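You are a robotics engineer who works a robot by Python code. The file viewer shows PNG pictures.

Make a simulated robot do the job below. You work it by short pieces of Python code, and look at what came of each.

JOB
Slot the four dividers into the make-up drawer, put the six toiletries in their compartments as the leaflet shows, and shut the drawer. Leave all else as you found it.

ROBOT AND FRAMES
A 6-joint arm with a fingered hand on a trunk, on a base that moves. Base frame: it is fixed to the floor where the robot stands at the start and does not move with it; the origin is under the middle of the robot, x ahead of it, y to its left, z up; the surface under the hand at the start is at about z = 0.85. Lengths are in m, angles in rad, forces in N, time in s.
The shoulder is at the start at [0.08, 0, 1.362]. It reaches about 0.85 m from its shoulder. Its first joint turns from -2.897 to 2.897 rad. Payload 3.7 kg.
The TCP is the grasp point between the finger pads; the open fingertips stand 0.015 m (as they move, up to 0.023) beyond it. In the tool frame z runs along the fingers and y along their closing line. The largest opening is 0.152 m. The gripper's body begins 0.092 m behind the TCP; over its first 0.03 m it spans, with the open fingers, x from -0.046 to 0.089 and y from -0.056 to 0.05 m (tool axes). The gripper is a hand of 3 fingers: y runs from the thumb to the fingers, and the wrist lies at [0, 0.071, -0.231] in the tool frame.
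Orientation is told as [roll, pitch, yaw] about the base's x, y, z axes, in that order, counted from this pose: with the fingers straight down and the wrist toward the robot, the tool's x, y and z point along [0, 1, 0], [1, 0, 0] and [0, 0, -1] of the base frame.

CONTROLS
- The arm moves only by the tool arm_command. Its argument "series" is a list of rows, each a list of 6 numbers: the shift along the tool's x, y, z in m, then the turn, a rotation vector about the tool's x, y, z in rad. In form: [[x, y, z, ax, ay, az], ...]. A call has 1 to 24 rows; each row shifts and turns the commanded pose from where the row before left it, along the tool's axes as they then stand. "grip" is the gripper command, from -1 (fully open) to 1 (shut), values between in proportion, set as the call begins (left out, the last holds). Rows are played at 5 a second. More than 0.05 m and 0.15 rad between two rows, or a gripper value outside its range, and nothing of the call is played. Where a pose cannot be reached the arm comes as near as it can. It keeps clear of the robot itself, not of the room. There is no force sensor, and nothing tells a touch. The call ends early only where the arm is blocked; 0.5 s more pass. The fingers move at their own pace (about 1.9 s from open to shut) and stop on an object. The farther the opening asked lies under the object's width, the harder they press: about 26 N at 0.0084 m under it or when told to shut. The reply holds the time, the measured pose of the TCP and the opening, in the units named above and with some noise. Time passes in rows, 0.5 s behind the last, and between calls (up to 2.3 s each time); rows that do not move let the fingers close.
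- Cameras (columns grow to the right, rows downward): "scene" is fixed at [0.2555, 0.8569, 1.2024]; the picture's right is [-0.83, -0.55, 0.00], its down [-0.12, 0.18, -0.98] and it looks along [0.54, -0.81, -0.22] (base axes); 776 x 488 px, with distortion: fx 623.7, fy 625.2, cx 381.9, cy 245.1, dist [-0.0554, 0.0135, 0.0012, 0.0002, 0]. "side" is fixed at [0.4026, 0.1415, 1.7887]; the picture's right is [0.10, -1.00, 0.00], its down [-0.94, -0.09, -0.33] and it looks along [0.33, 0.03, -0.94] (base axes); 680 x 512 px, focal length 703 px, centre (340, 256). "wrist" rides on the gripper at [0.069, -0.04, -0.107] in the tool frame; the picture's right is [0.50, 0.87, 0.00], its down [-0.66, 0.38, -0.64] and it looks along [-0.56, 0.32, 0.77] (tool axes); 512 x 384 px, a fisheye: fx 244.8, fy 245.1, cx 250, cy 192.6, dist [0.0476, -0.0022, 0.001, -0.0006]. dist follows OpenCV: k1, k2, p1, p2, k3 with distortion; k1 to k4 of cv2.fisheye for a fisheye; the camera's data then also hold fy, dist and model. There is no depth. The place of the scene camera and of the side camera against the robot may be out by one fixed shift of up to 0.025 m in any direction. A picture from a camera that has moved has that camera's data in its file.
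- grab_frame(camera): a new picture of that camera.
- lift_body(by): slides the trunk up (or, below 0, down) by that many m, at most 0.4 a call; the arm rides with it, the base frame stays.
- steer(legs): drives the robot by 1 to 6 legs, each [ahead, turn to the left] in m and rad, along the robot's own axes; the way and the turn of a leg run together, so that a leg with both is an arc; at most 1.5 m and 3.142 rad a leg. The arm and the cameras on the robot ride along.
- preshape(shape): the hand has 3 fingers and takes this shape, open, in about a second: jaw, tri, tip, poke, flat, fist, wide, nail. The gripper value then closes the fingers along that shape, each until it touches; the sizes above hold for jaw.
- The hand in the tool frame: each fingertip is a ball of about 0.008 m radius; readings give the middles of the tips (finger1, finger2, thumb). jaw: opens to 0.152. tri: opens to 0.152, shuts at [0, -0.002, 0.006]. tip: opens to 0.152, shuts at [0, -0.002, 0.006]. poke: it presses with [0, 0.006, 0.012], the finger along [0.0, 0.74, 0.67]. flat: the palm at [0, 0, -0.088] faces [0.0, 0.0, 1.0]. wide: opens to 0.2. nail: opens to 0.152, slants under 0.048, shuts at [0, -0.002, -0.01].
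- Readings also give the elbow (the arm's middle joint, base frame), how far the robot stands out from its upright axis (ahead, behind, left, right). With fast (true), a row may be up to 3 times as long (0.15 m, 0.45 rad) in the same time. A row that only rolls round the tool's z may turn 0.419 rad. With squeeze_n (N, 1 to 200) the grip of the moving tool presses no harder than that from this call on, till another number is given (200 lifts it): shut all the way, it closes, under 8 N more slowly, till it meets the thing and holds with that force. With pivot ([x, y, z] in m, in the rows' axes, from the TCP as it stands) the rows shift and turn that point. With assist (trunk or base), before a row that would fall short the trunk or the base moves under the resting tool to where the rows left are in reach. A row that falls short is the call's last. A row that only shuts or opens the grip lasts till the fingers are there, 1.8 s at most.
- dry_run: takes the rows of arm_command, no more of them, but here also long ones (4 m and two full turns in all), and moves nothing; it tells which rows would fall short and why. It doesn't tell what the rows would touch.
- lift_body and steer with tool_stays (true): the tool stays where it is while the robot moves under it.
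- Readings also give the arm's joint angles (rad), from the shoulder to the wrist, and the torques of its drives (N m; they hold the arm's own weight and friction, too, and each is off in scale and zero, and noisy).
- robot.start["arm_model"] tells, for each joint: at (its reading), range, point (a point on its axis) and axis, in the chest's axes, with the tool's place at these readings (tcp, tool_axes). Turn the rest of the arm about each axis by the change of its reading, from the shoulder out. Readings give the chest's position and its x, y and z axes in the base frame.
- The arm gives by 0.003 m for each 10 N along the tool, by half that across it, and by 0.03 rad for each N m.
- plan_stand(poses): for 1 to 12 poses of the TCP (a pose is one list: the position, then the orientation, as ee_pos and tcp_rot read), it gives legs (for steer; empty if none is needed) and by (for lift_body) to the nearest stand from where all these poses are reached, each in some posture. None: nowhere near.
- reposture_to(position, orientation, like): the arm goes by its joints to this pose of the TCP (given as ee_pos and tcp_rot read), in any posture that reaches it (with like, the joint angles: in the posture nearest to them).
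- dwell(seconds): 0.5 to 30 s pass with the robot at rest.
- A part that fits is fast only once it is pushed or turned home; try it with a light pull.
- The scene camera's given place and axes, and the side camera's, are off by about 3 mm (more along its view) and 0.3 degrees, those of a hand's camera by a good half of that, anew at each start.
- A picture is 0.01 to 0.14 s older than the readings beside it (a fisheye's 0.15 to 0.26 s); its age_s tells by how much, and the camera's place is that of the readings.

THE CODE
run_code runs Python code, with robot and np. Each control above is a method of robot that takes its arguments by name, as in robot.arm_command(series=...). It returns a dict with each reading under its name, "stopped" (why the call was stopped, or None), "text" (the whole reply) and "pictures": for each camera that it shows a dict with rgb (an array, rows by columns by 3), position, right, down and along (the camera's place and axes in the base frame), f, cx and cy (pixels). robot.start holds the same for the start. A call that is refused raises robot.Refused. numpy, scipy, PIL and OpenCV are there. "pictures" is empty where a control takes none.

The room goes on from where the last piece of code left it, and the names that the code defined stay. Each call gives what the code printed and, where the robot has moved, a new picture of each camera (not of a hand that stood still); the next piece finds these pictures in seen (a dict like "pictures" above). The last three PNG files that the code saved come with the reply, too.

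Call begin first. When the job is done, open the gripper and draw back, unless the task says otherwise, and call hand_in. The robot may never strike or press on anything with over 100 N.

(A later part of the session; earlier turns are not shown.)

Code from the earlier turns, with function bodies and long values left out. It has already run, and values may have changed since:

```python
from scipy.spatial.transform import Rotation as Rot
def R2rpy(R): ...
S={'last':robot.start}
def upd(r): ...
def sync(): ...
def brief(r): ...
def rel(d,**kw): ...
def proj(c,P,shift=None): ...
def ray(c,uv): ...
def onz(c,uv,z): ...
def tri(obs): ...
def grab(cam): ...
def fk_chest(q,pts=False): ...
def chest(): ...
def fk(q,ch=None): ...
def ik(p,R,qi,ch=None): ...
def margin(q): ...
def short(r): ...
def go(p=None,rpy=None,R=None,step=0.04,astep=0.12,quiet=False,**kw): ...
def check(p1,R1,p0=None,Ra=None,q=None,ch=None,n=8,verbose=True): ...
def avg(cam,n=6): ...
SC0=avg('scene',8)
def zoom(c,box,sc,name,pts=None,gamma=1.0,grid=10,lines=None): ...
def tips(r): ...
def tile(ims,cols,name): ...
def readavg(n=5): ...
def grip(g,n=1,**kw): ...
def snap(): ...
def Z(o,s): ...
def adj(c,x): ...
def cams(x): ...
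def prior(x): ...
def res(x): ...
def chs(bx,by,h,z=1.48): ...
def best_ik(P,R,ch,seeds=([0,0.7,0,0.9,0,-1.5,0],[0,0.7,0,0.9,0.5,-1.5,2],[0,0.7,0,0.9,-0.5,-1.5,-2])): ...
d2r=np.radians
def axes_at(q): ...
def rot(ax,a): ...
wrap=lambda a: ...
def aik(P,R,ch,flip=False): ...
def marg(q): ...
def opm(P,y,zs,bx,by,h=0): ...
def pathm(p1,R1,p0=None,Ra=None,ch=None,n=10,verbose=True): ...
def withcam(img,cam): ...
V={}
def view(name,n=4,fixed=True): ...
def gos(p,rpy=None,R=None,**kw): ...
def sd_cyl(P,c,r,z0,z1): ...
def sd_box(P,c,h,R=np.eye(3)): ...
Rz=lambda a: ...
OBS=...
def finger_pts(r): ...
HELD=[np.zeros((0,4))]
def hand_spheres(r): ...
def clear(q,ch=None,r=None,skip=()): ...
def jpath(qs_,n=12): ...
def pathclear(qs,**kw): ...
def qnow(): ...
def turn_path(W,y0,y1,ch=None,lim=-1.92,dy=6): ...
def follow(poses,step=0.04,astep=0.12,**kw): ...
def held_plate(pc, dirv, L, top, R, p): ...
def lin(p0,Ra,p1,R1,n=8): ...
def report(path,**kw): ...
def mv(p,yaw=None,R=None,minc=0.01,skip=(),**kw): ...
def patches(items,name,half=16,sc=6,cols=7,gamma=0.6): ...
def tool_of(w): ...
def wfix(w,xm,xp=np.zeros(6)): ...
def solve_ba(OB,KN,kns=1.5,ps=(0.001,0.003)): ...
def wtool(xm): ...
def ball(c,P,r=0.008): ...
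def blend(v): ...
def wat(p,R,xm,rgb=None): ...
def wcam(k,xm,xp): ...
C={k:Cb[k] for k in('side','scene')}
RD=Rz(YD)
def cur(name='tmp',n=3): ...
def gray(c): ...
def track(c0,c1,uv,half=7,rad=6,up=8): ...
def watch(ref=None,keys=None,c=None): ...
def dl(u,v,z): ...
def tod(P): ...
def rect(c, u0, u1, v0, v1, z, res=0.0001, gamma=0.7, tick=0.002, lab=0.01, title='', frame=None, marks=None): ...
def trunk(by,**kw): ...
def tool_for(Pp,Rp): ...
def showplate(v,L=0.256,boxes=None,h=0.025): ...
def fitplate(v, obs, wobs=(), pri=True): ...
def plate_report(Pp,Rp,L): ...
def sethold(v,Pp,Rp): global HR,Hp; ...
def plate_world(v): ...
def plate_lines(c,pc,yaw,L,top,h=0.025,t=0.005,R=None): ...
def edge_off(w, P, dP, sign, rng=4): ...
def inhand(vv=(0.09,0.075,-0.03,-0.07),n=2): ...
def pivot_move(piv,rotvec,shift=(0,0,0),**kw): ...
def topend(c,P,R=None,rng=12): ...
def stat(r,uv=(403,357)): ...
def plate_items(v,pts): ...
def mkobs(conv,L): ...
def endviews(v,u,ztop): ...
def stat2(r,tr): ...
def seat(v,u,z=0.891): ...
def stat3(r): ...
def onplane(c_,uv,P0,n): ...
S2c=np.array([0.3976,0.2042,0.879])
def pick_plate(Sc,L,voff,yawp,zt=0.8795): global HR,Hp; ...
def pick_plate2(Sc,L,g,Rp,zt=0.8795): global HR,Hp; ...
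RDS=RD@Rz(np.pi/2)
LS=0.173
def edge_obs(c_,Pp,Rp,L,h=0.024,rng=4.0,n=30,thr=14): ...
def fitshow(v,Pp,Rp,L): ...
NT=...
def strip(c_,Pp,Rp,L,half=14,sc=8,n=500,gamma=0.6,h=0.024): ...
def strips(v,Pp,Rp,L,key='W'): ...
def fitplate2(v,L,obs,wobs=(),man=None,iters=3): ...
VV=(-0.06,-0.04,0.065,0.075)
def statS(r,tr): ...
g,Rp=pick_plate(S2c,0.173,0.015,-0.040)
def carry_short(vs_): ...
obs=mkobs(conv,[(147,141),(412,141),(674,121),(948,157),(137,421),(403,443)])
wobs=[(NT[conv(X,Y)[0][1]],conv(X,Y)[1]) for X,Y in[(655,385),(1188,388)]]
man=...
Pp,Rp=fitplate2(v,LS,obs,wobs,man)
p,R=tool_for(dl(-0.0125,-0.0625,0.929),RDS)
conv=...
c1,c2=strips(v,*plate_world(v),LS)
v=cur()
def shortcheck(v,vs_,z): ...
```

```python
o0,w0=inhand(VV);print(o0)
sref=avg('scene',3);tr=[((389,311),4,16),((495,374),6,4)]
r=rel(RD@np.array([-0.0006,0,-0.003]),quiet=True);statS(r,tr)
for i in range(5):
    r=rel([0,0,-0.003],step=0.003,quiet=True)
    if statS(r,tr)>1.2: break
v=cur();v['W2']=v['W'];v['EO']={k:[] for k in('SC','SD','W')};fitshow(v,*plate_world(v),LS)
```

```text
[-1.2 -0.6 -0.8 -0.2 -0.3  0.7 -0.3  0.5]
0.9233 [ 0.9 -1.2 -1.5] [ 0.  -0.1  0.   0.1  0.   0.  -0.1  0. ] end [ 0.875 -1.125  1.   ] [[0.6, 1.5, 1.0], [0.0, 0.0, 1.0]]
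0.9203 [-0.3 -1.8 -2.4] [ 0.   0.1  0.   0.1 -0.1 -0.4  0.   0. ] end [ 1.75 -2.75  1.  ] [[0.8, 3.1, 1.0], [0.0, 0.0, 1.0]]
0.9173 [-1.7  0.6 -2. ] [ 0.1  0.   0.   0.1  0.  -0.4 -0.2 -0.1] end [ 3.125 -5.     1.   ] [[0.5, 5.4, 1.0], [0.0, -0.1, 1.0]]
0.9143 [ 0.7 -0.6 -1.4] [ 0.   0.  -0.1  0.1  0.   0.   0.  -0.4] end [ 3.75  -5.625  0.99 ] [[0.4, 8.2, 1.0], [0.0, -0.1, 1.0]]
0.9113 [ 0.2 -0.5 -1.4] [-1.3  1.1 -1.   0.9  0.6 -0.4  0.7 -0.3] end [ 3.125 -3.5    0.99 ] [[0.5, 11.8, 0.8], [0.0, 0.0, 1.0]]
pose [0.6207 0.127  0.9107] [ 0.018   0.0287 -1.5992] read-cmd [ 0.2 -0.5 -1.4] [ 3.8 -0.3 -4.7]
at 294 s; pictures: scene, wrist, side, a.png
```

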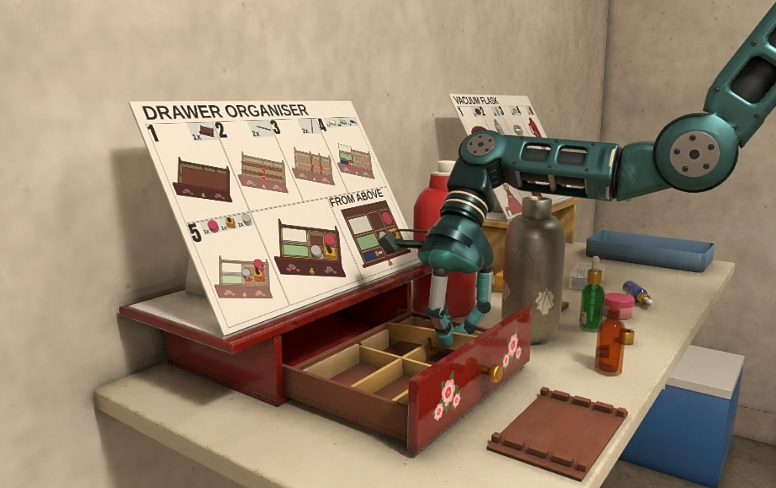

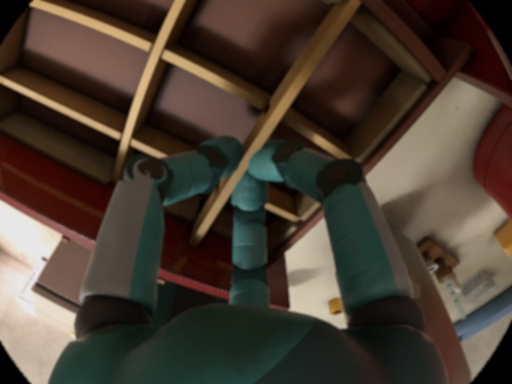

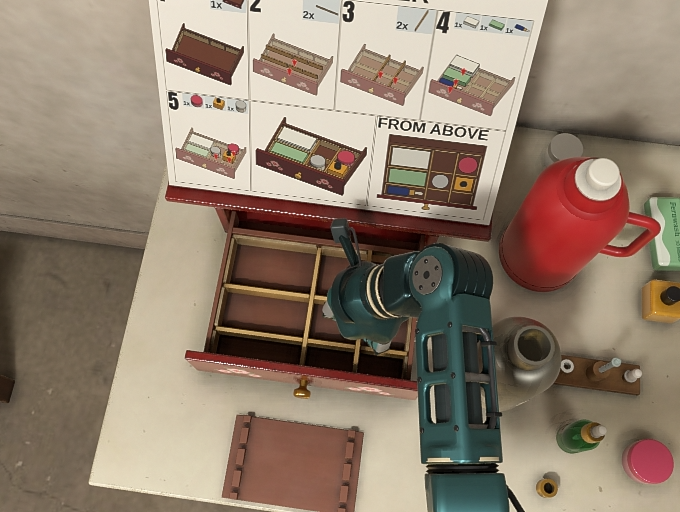

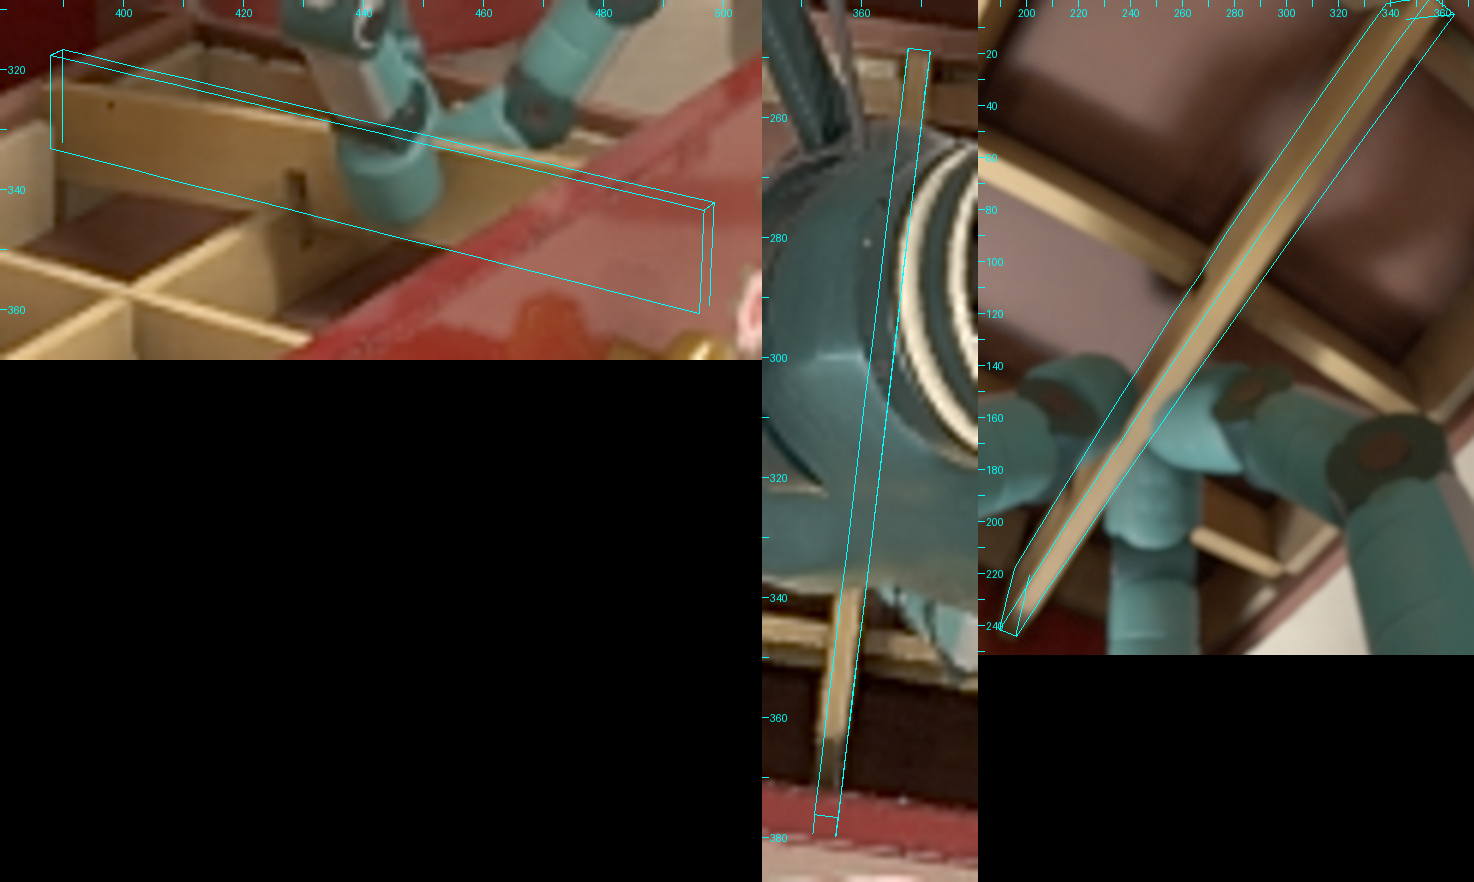

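```python
r=rel([0,0,0.004],quiet=True);statS(r,tr)
r=pivot_move(dl(0.07,-0.0625,0.91),[0,0,-0.005],quiet=True);statS(r,tr)
v=cur();ims=shortcheck(v,-0.0625,0.916)
for i in range(2):
    r=rel([0,0,-0.003],step=0.003,quiet=True);d=statS(r,tr)
v=cur();tile(ims+shortcheck(v,-0.0625,0.912),3,'b.png');v['W2']=v['W'];v['EO']={k:[] for k in('SC','SD','W')};fitshow(v,*plate_world(v),LS)
```

```text
0.9153 [-0.4 -0.8 -3.1] [-1.1  1.4 -0.8  1.2  0.6 -0.1  0.7 -0.1] end [ 3.125 -3.5    0.99 ] [[0.5, 10.2, 0.9], [0.0, 0.1, 1.0]]
0.9153 [ 0.1 -0.5 -1.9] [-0.9  1.1 -0.7  0.9  0.4 -0.1  0.5 -0.1] end [ 3.5   -4.375  0.99 ] [[0.2, 9.4, 0.9], [0.1, -0.2, 1.0]]
pose [0.6207 0.1276 0.914 ] [ 0.0178  0.0284 -1.6053] read-cmd [ 0.1 -0.4 -2. ] [ 2.8  1.7 -5.6]
0.9123 [-0.8 -0.7 -1.7] [-1.8  1.8 -1.5  1.4  0.9 -0.6  0.9 -0.8] end [ 3.875 -4.5    0.99 ] [[0.5, 11.5, 0.8], [0.0, 0.1, 1.0]]
0.9093 [-0.1 -0.7 -1.9] [-1.9  2.2 -1.8  1.4  0.9 -0.9  1.1 -1.1] end [ 5.5   -6.625  0.99 ] [[0.6, 12.9, 0.8], [0.0, 0.1, 1.0]]
pose [0.6202 0.1272 0.9084] [ 0.0175  0.0282 -1.6054] read-cmd [-0.2 -0.7 -1.8] [ 2.8  1.7 -5.6]
at 298 s; pictures: scene, wrist, side, b.png, a.png
```

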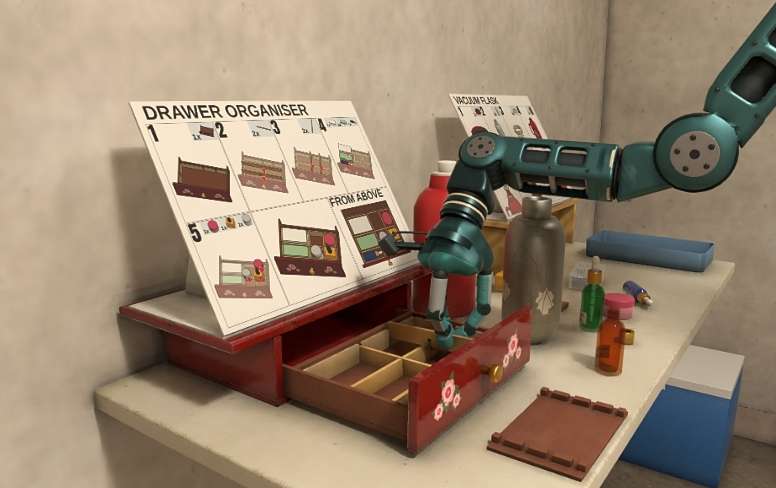

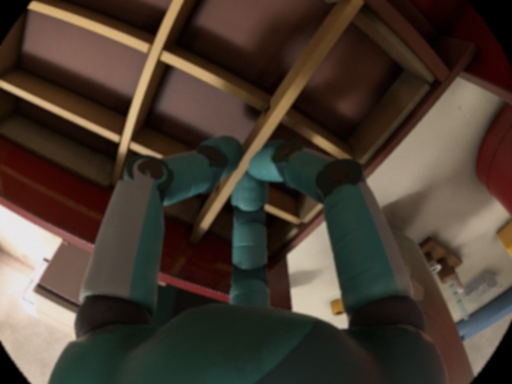

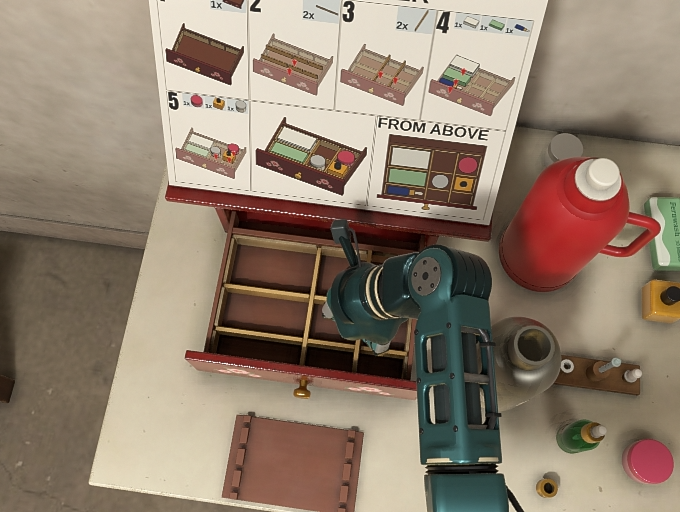

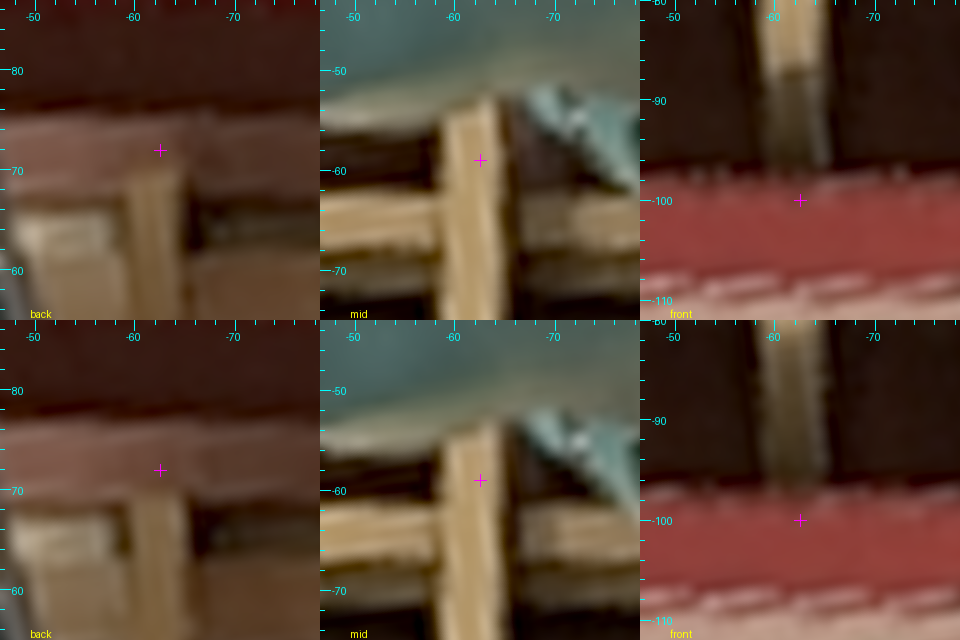

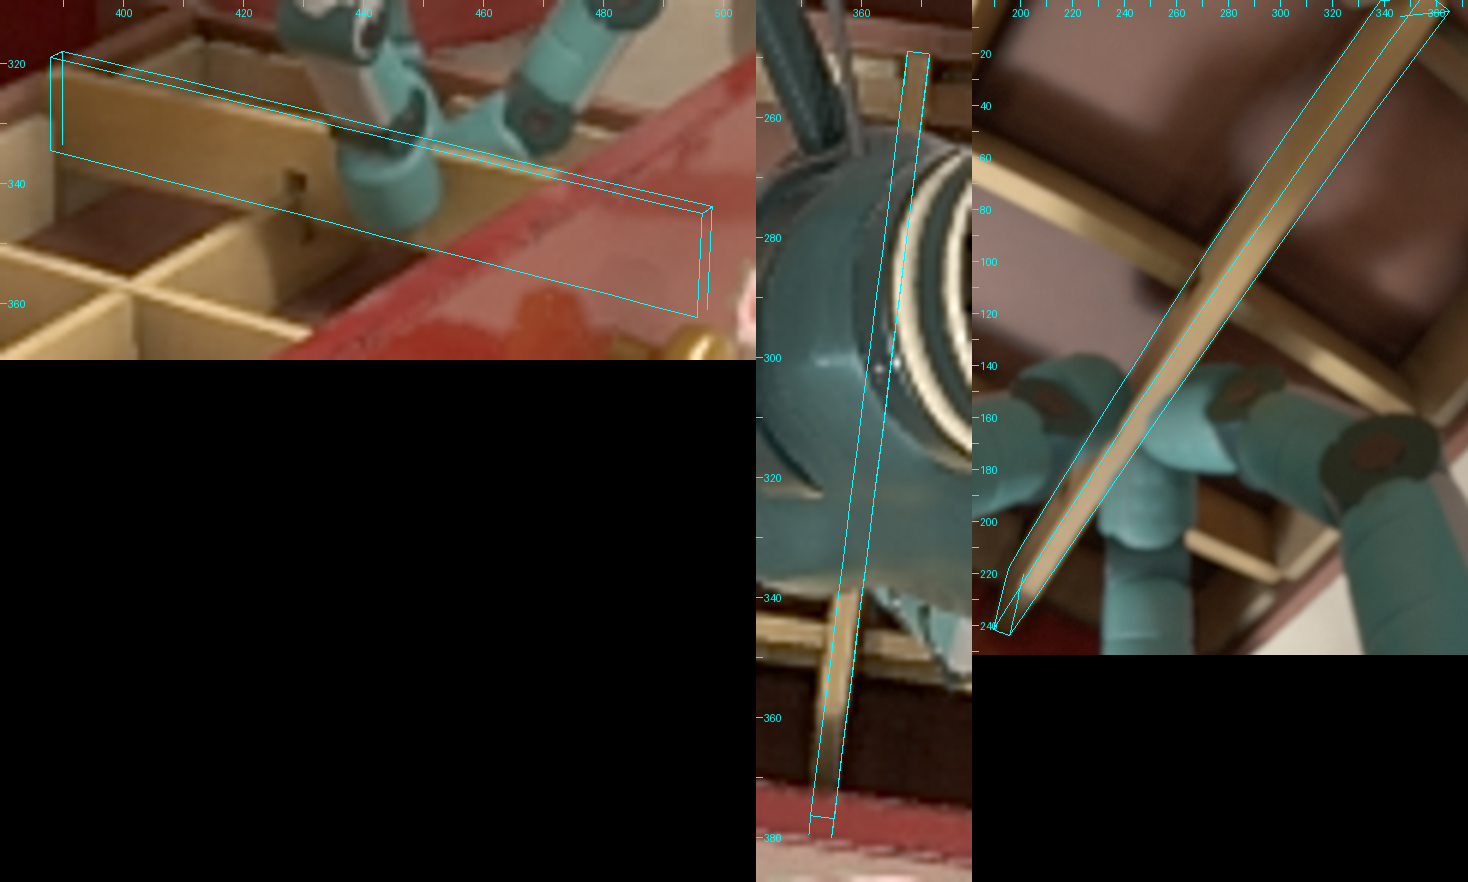

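```python
r=pivot_move(dl(0.0,-0.0625,0.91),[0,0,0.003],quiet=True)
sref=avg('scene',3);tr=[((391,324),3,12),((445,340),5,12),((495,374),6,4)]
for i in range(3):
    r=rel([0,0,-0.003],step=0.003,quiet=True);d=statS(r,tr)
    if d>3: break
v=cur();v['W2']=v['W'];v['EO']={k:[] for k in('SC','SD','W')};fitshow(v,*plate_world(v),LS);print(tod(plate_world(v)[0]))
```

```text
0.9063 [ 0.  -1.1 -2.3] [-1.5  1.7 -1.2  1.2  0.6 -0.6  0.7 -0.7] end [ 6.   -8.    0.99] [[-0.1, 1.4, 0.9], [0.1, 1.0, 1.0], [0.0, 0.0, 1.0]]
0.9033 [-1.  -0.9 -1.5] [-1.8  1.9 -1.6  1.5  0.9 -0.8  1.  -0.8] end [ 6.625 -8.     0.97 ] [[1.0, 3.4, 0.8], [0.1, 3.4, 1.0], [0.1, -0.2, 1.0]]
0.9003 [-1.7 -1.2 -1.3] [-1.6  1.8 -1.4  1.2  0.6 -0.8  0.6 -0.7] end [ 6.25 -8.    0.93] [[2.5, 5.2, 0.8], [0.0, 5.8, 1.0], [0.1, -0.2, 1.0]]
pose [0.62   0.1268 0.8995] [ 0.0177  0.0289 -1.6037] read-cmd [-1.7 -1.2 -1.2] [ 2.8  1.7 -8.6]
[-0.0159 -0.0623  0.901 ]
at 300 s; pictures: scene, wrist, side, a.png
```

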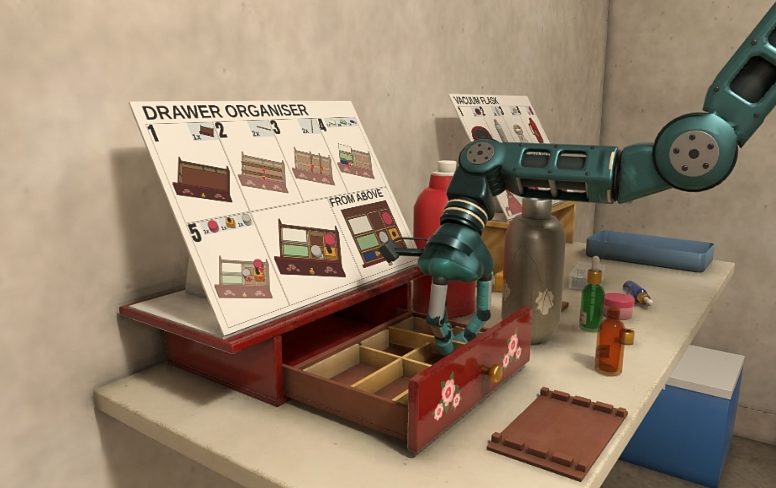

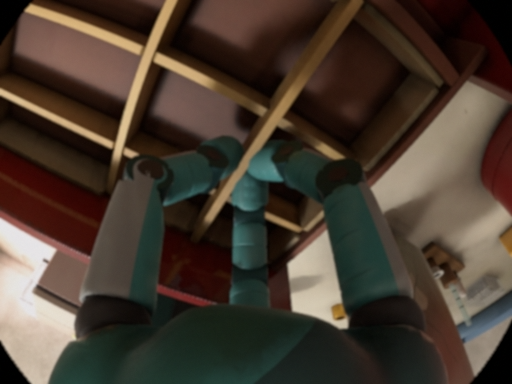

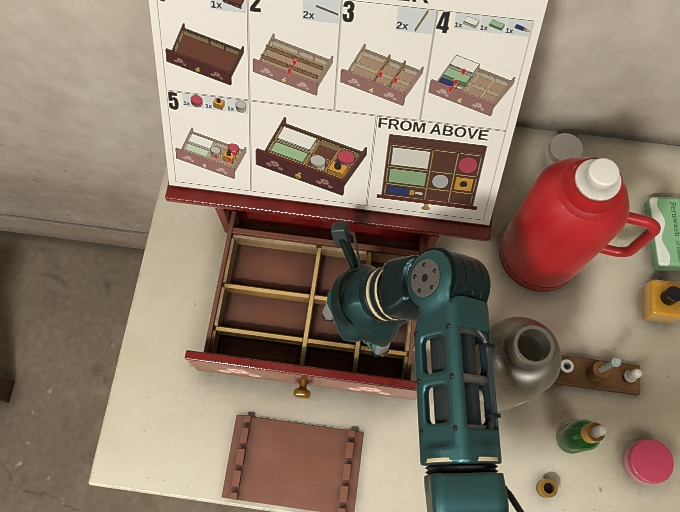

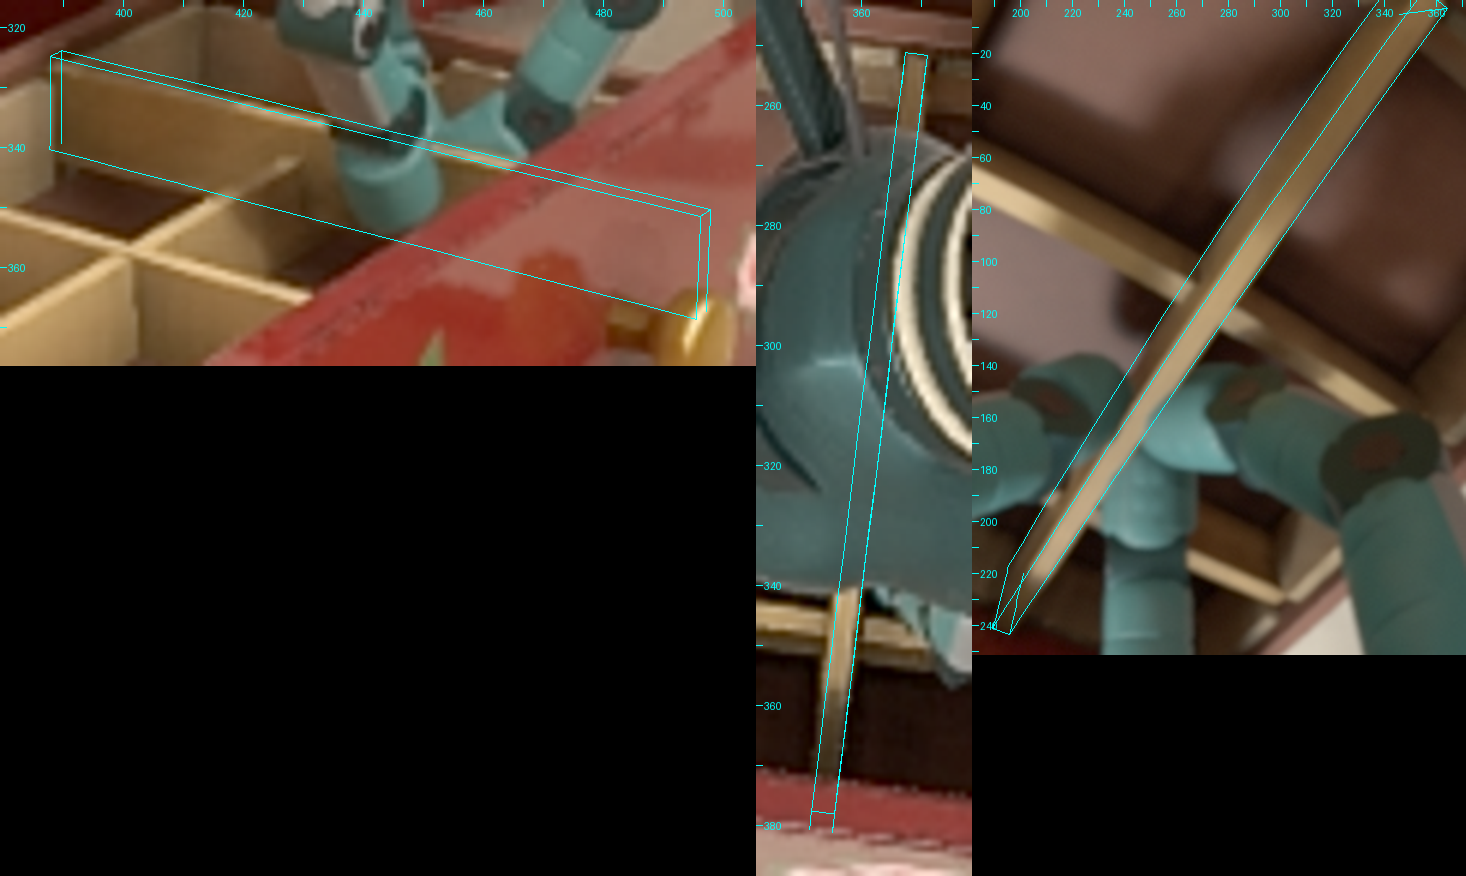

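```python
sref=avg('scene',3);tr=[((445,346),5,12),((495,374),6,4)]
for dz in(-0.003,-0.003,-0.003,-0.002,-0.0015,0.0015):
    r=rel([0,0,dz],step=0.003,quiet=True);d=statS(r,tr)
    if d>3: raise RuntimeError('slip')
grip(0.84);r=upd(robot.dwell(seconds=0.5));print(r['fingertips'])
HELD[0]=np.zeros((0,4))
rel([0,0,0.012],step=0.003)
rel([0,0,0.08],step=0.015)
view('d1')
trunk(0.02)
mv([0.50,0.36,1.06],-90)
mv([0.40,0.42,1.10],-90)
SD4=withcam(avg('side',6),'side');SC4=withcam(avg('scene',6),'scene')
zoom(SD4,(180,200,440,410),5,'a.png',gamma=0.7)
zoom(SC4,(270,290,550,460),5,'b.png',gamma=0.7)
zoom(V['d1']['w'],(0,0,512,300),2.5,'c.png',gamma=0.7)
```

```text
0.8973 [-0.2  0.3 -1.4] [-1.4  1.5 -1.3  0.8  0.4 -0.7  0.1 -0.7] end [0.25  0.625 0.94 ] [[-0.1, 1.9, 1.0], [0.0, 0.0, 1.0]]
0.8943 [-1.4 -0.1 -1.3] [-1.7  1.9 -1.6  1.3  0.6 -1.   0.8 -0.8] end [ 2.375 -2.625  0.94 ] [[-0.1, 3.9, 0.9], [0.0, 0.0, 1.0]]
0.8913 [ 0.1 -0.9 -2. ] [-0.4  1.1 -0.5  0.4 -0.1 -0.7 -0.5 -0.9] end [ 2.625 -4.625  0.93 ] [[-0.1, 6.2, 0.8], [0.0, 0.0, 1.0]]
0.8893 [-0.2  0.  -0.1] [-0.3  0.6 -0.6  0.5 -0.2 -0.4 -0.6 -0.6] end [ 2.625 -4.5    0.94 ] [[-0.1, 6.5, 0.8], [0.0, 0.1, 1.0]]
0.8878 [ 0.  -0.1  1.2] [ 0.   0.9 -0.5  0.4  0.  -0.7 -0.3 -0.5] end [ 2.375 -3.5    0.94 ] [[-0.1, 6.5, 0.8], [0.0, 0.1, 1.0]]
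0.8893 [ 0.  -0.1 -0.2] [ 0.1  1.  -0.2  0.4  0.  -0.9 -0.1 -0.6] end [ 2.5   -3.625  0.95 ] [[-0.1, 6.5, 0.8], [0.0, 0.1, 1.0]]
w 0.0113 [[0.0084, 0.0048, 0.0051], [-0.0067, 0.0034, 0.0046], [-0.0007, -0.0166, 0.0076]] None
[[0.0084, 0.0048, 0.0051], [-0.008, 0.005, 0.0042], [-0.0007, -0.0166, 0.0076]]
t 305.9 pos [0.62, 0.1268, 0.9008] rot [0.017, 0.029, -1.61] w 0.0114 stop None q [-0.115, 0.431, 0.0, 1.152, 0.721, -1.466, 1.681]
t 307.5 pos [0.6215, 0.1265, 0.9799] rot [0.02, 0.029, -1.609] w 0.0129 stop None q [-0.113, 0.44, 0.0, 1.442, 0.723, -1.689, 1.876]
t 309.0 pos [0.6203, 0.1259, 0.9985] rot [0.017, 0.03, -1.609] w 0.0129 stop None q [-0.113, 0.442, 0.0, 1.45, 0.723, -1.7, 1.885]
chest dz 0.016199999999999992
read-cmd [-0.55   -1.6674 -2.7636]
t 311.0 pos [0.5009, 0.3593, 1.0607] rot [0.003, 0.007, -1.58] w 0.0129 stop None q [-0.733, 0.478, 0.0, 1.637, 0.497, -1.592, 2.456]
t 312.4 pos [0.4009, 0.4195, 1.1004] rot [-0.004, 0.004, -1.578] w 0.0129 stop None q [-1.004, 0.49, 0.0, 1.789, 0.356, -1.655, 2.726]
at 312 s; pictures: scene, wrist, side, a.png, b.png, c.png
```

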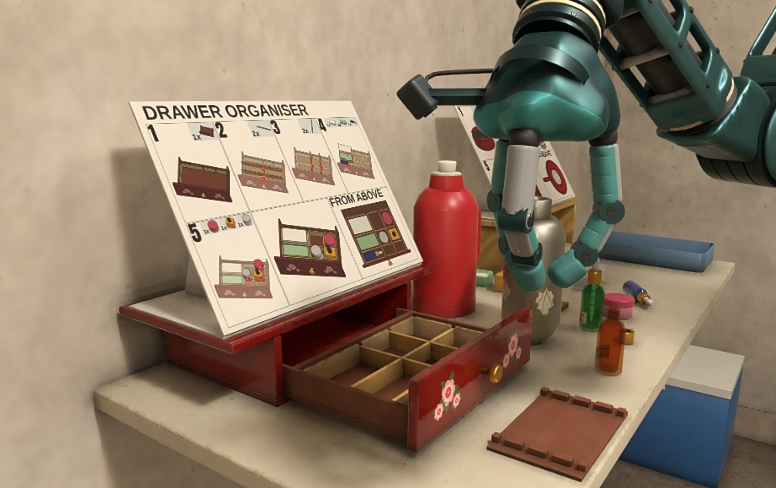

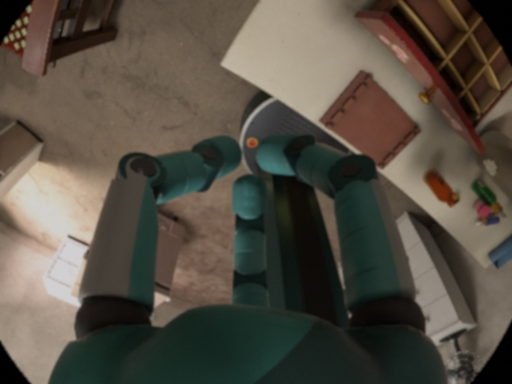

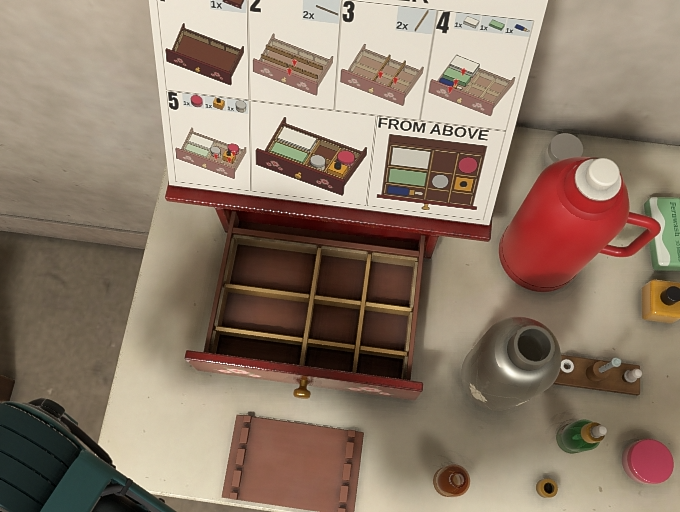

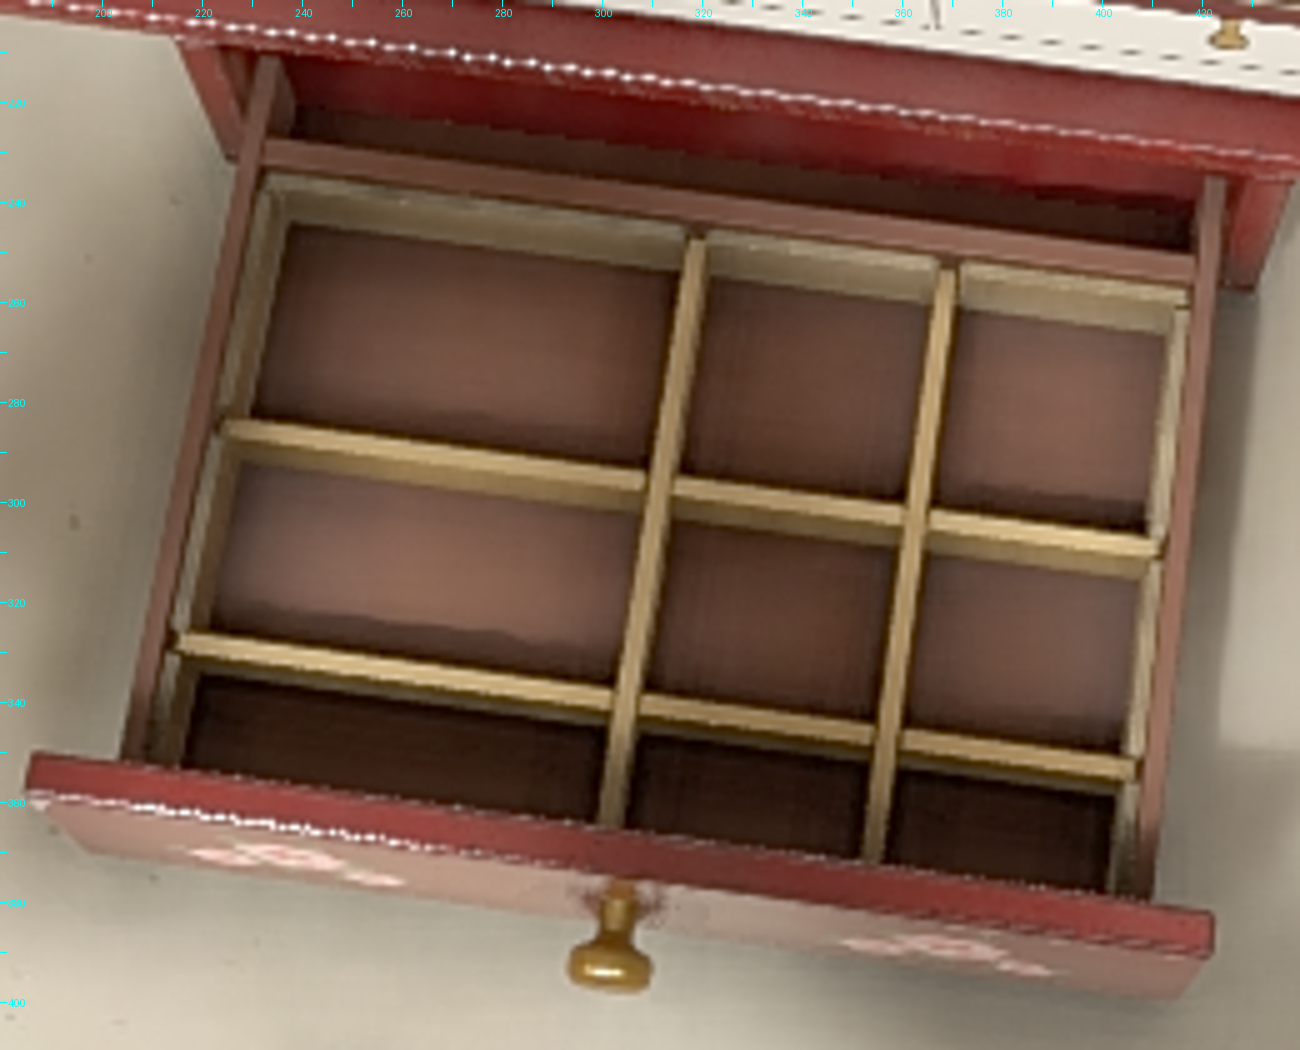

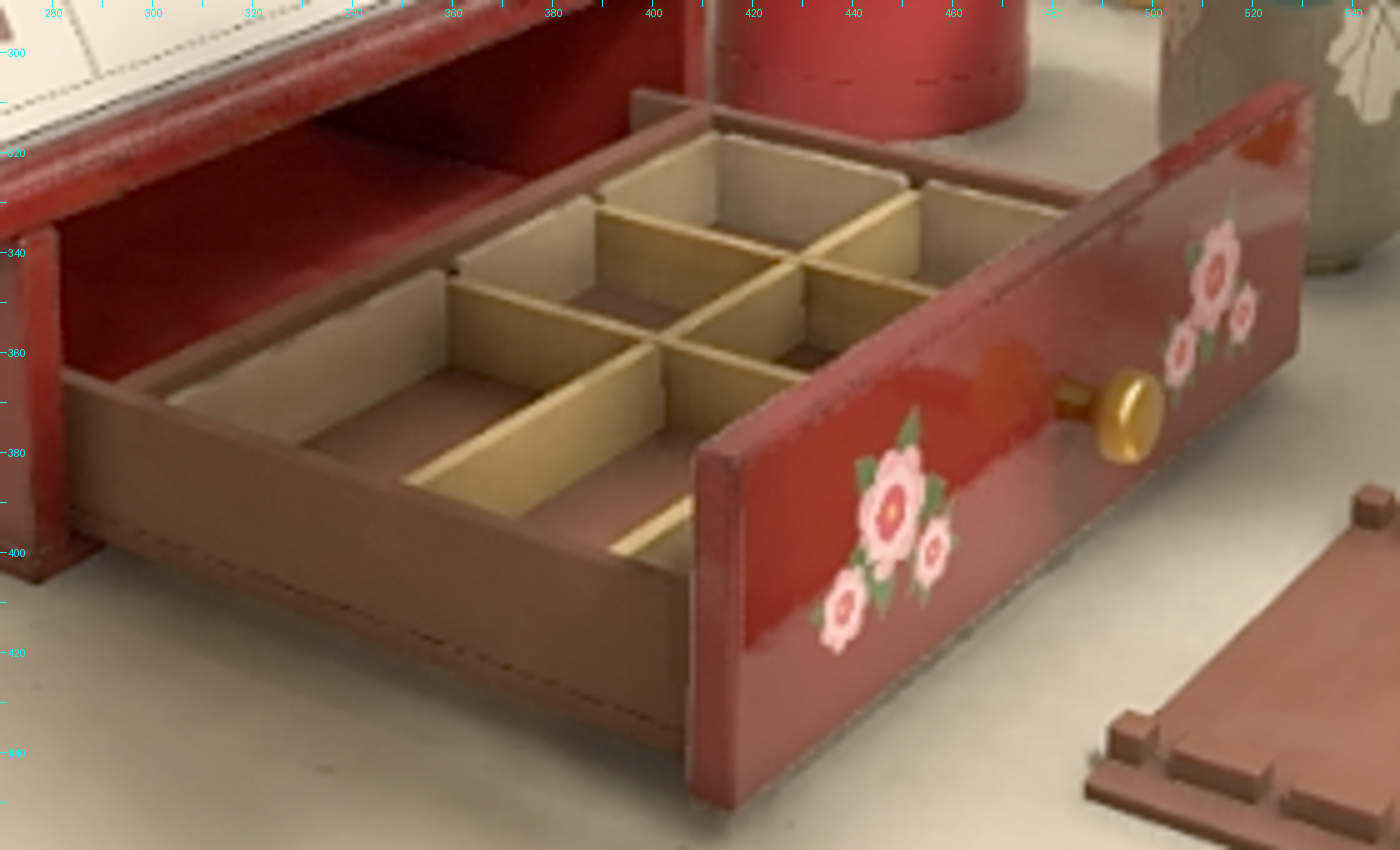

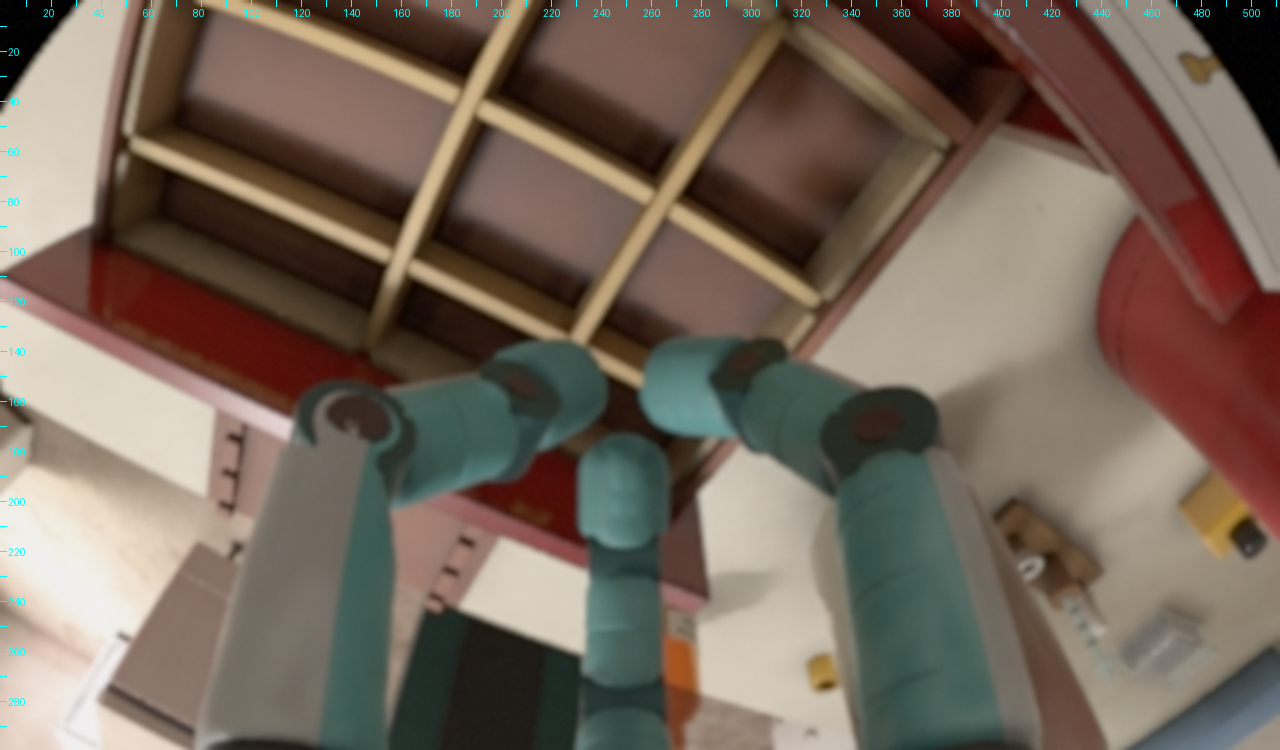

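```python
zoom(SC0,(440,80,776,340),4,'a.png',gamma=0.8)
sc_=C['scene']
for n,uv,z in[('blue body',(630,290),0.865),('blue tip',(650,302),0.858),('clear box',(580,289),0.85),('clear box far',(596,268),0.88),('tray FL',(587,256),0.85),('tray FR',(704,271),0.85),('tray back',(602,231),0.885),('table corner',(734,263),0.85),('table back corner',(575,243),0.85),('stand foot',(571,243),0.85),('bin lid a',(668,378),0.45),('bin lid b',(732,391),0.45),('bin lid c',(691,346),0.45),('bin foot',(717,488),0.0),('bin foot2',(620,460),0.0)]:
    print(n,onz(sc_,uv,z))
for n,A_,B_ in[('pink top',(652,461),(619,298)),('green tip',(600,430),(596,257)),('collar',(547,488),(629,331)),('thermos cap',(603,173),(446,162))]: print(n,*tri([(C['side'],A_),(sc_,B_)]))
for n,uv,z in[('grey',(565,148),0.885),('yellow',(665,294),0.89),('green FL',(650,268),0.87),('green BL',(650,197),0.87),('wall',(600,138),0.85),('wall',(680,145),0.85),('board',(638,394),0.858),('board',(556,383),0.858),('pipette',(615,362),0.93),('handle',(659,227),1.04),('thermos foot',(540,255),0.85),('flask foot',(498,376),0.85)]: print(n,onz(C['side'],uv,z))
```

```text
blue body [ 0.4884 -0.3737  0.865 ]
blue tip [ 0.444  -0.3386  0.858 ]
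clear box [ 0.5861 -0.3771  0.85  ]
clear box far [ 0.5751 -0.4477  0.88  ]
tray FL [ 0.6543 -0.669   0.85  ]
tray FR [ 0.3895 -0.6742  0.85  ]
tray back [ 0.6619 -0.8298  0.885 ]
table corner [ 0.3375 -0.796   0.85  ]
table back corner [ 0.7236 -0.7997  0.85  ]
stand foot [ 0.7327 -0.7936  0.85  ]
bin lid a [ 0.4768 -0.9761  0.45  ]
bin lid b [ 0.3105 -0.9818  0.45  ]
bin lid c [ 0.4561 -1.2798  0.45  ]
bin foot [ 0.3205 -1.2325  0.    ]
bin foot2 [ 0.632  -1.2332  0.    ]
pink top [ 0.4816 -0.247   0.8836] [array([0.1, 0.3]), array([-0.3, -0.1])]
green tip [ 0.5027 -0.1512  0.9747] [array([ 0., -0.]), array([-0.1, -0. ])]
collar [ 0.4365 -0.1192  0.8717] [array([0.2, 1.2]), array([-1.1, -0.2])]
thermos cap [ 0.758  -0.1119  1.1165] [array([-0.5, -1.3]), array([0.8, 0.2])]
grey [ 0.913  -0.1431  0.885 ]
yellow [ 0.7014 -0.273   0.89  ]
green FL [ 0.7442 -0.2634  0.87  ]
green BL [ 0.8532 -0.269   0.87  ]
wall [ 0.9547 -0.207   0.85  ]
wall [ 0.954  -0.3275  0.85  ]
board [ 0.5692 -0.2436  0.858 ]
board [ 0.5737 -0.1352  0.858 ]
pipette [ 0.5933 -0.1877  0.93  ]
handle [ 0.7327 -0.2031  1.04  ]
thermos foot [ 0.7568 -0.1161  0.85  ]
flask foot [ 0.5774 -0.0595  0.85  ]
at 312 s; pictures: a.png
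```

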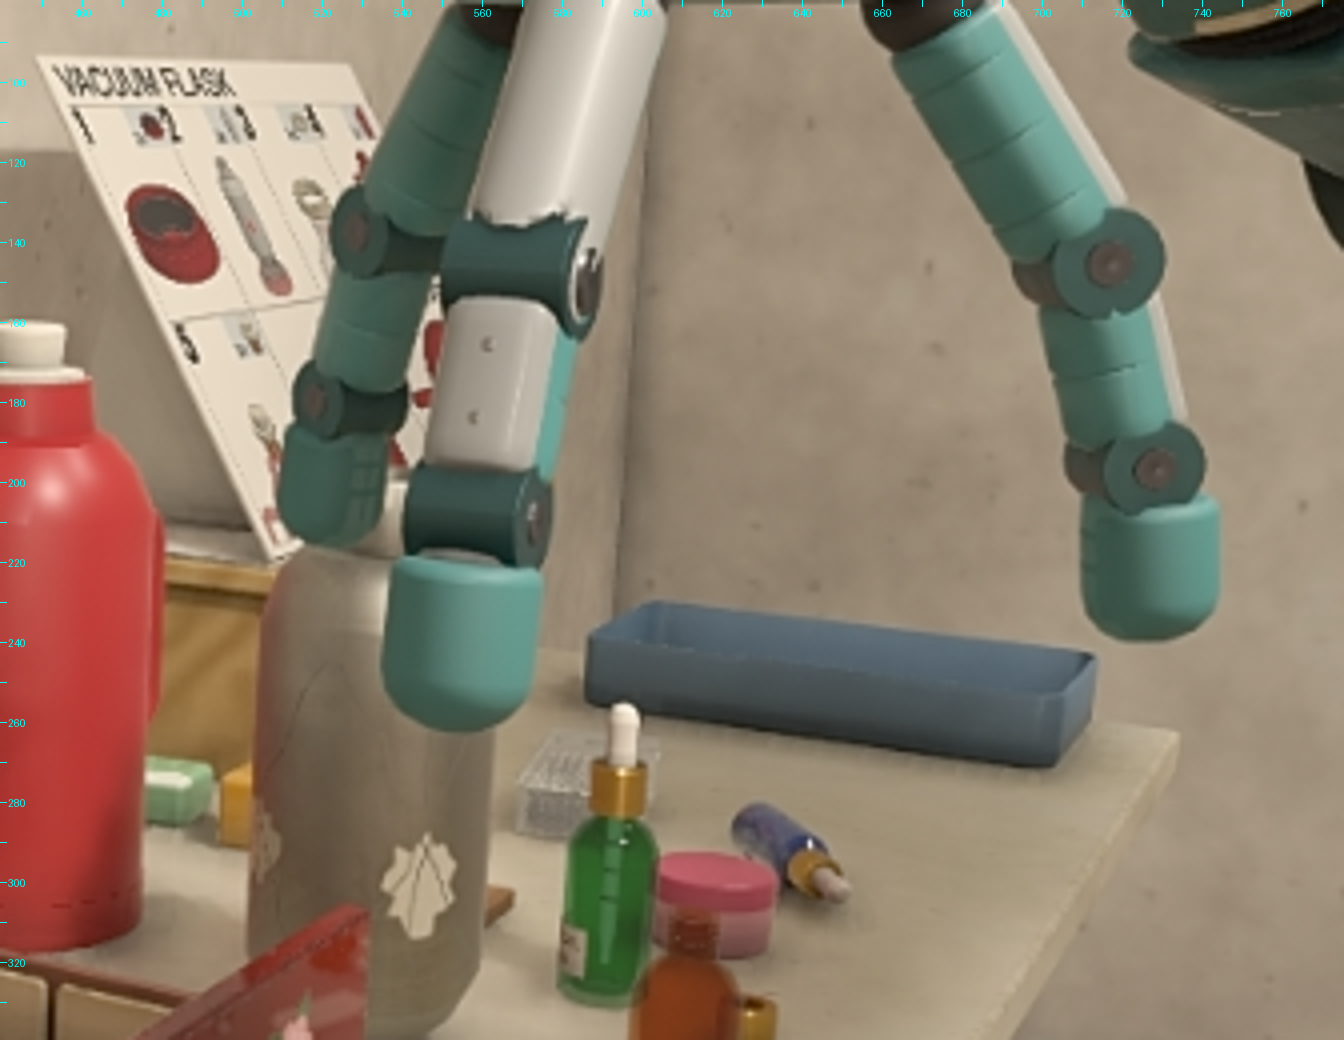

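```python
OBS['stand']=lambda P:sd_box(P,[0.84,-0.60,0.91],[0.115,0.22,0.06],RD)
OBS['leaf2']=lambda P:sd_box(P,[0.80,-0.60,1.085],[0.005,0.22,0.14],RD@Rot.from_euler('y',d2r(30)).as_matrix())
OBS['flask']=lambda P:sd_cyl(P,(0.574,-0.052),0.050,0.85,1.08)
OBS['thermos']=lambda P:np.minimum(sd_cyl(P,(0.758,-0.113),0.056,0.85,1.085),sd_cyl(P,(0.758,-0.113),0.03,0.85,1.12))
OBS['thandle']=lambda P:sd_box(P,[0.738,-0.18,0.98],[0.012,0.03,0.075],Rz(-0.28))
OBS['green']=lambda P:sd_cyl(P,(0.503,-0.151),0.02,0.85,0.977)
OBS['board']=lambda P:sd_box(P,[0.59,-0.19,0.89],[0.022,0.057,0.042],RD)
grip(-1)
mv([0.47,0.30,1.17],-120)
mv([0.47,0.0,1.19],-150)
mv([0.47,-0.25,1.15],-170);view('s1',fixed=False)
mv([0.50,-0.40,1.08],-170);view('s2',fixed=False)
mv([0.58,-0.36,1.10],-200);view('s3',fixed=False)
for k,n in zip(('s1','s2','s3'),'abc'): zoom(V[k]['w'],(0,0,512,320),2.5,n+'.png',gamma=0.8,grid=20)
```

```text
w 0.1509 [[0.073, 0.0413, 0.0062], [-0.0734, 0.0421, 0.006], [-0.0004, -0.0836, 0.006]] None
Traceback (most recent call last):
  File "code72", line 10, in <module>
    mv([0.47,0.30,1.17],-120)
    ~~^^^^^^^^^^^^^^^^^^^^^^^
  File "code23", line 7, in mv
    if m<0.02 or pc[0][0]<minc or np.abs(np.diff(qs,axis=0)).max()>1.5: raise RuntimeError('margin %.2f clear %s'%(m,pc))
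                                                                        ^^^^^^^^^^^^^^^^^^^^^^^^^^^^^^^^^^^^^^^^^^^^^^^^^
RuntimeError: margin 0.01 clear [(0.167, 'front', 'fing'), (0.212, 'amber', 'fore'), (0.215, 'flask', 'fore'), (0.228, 'knob', 'fing')]
at 314 s; pictures: scene, wrist, side
```

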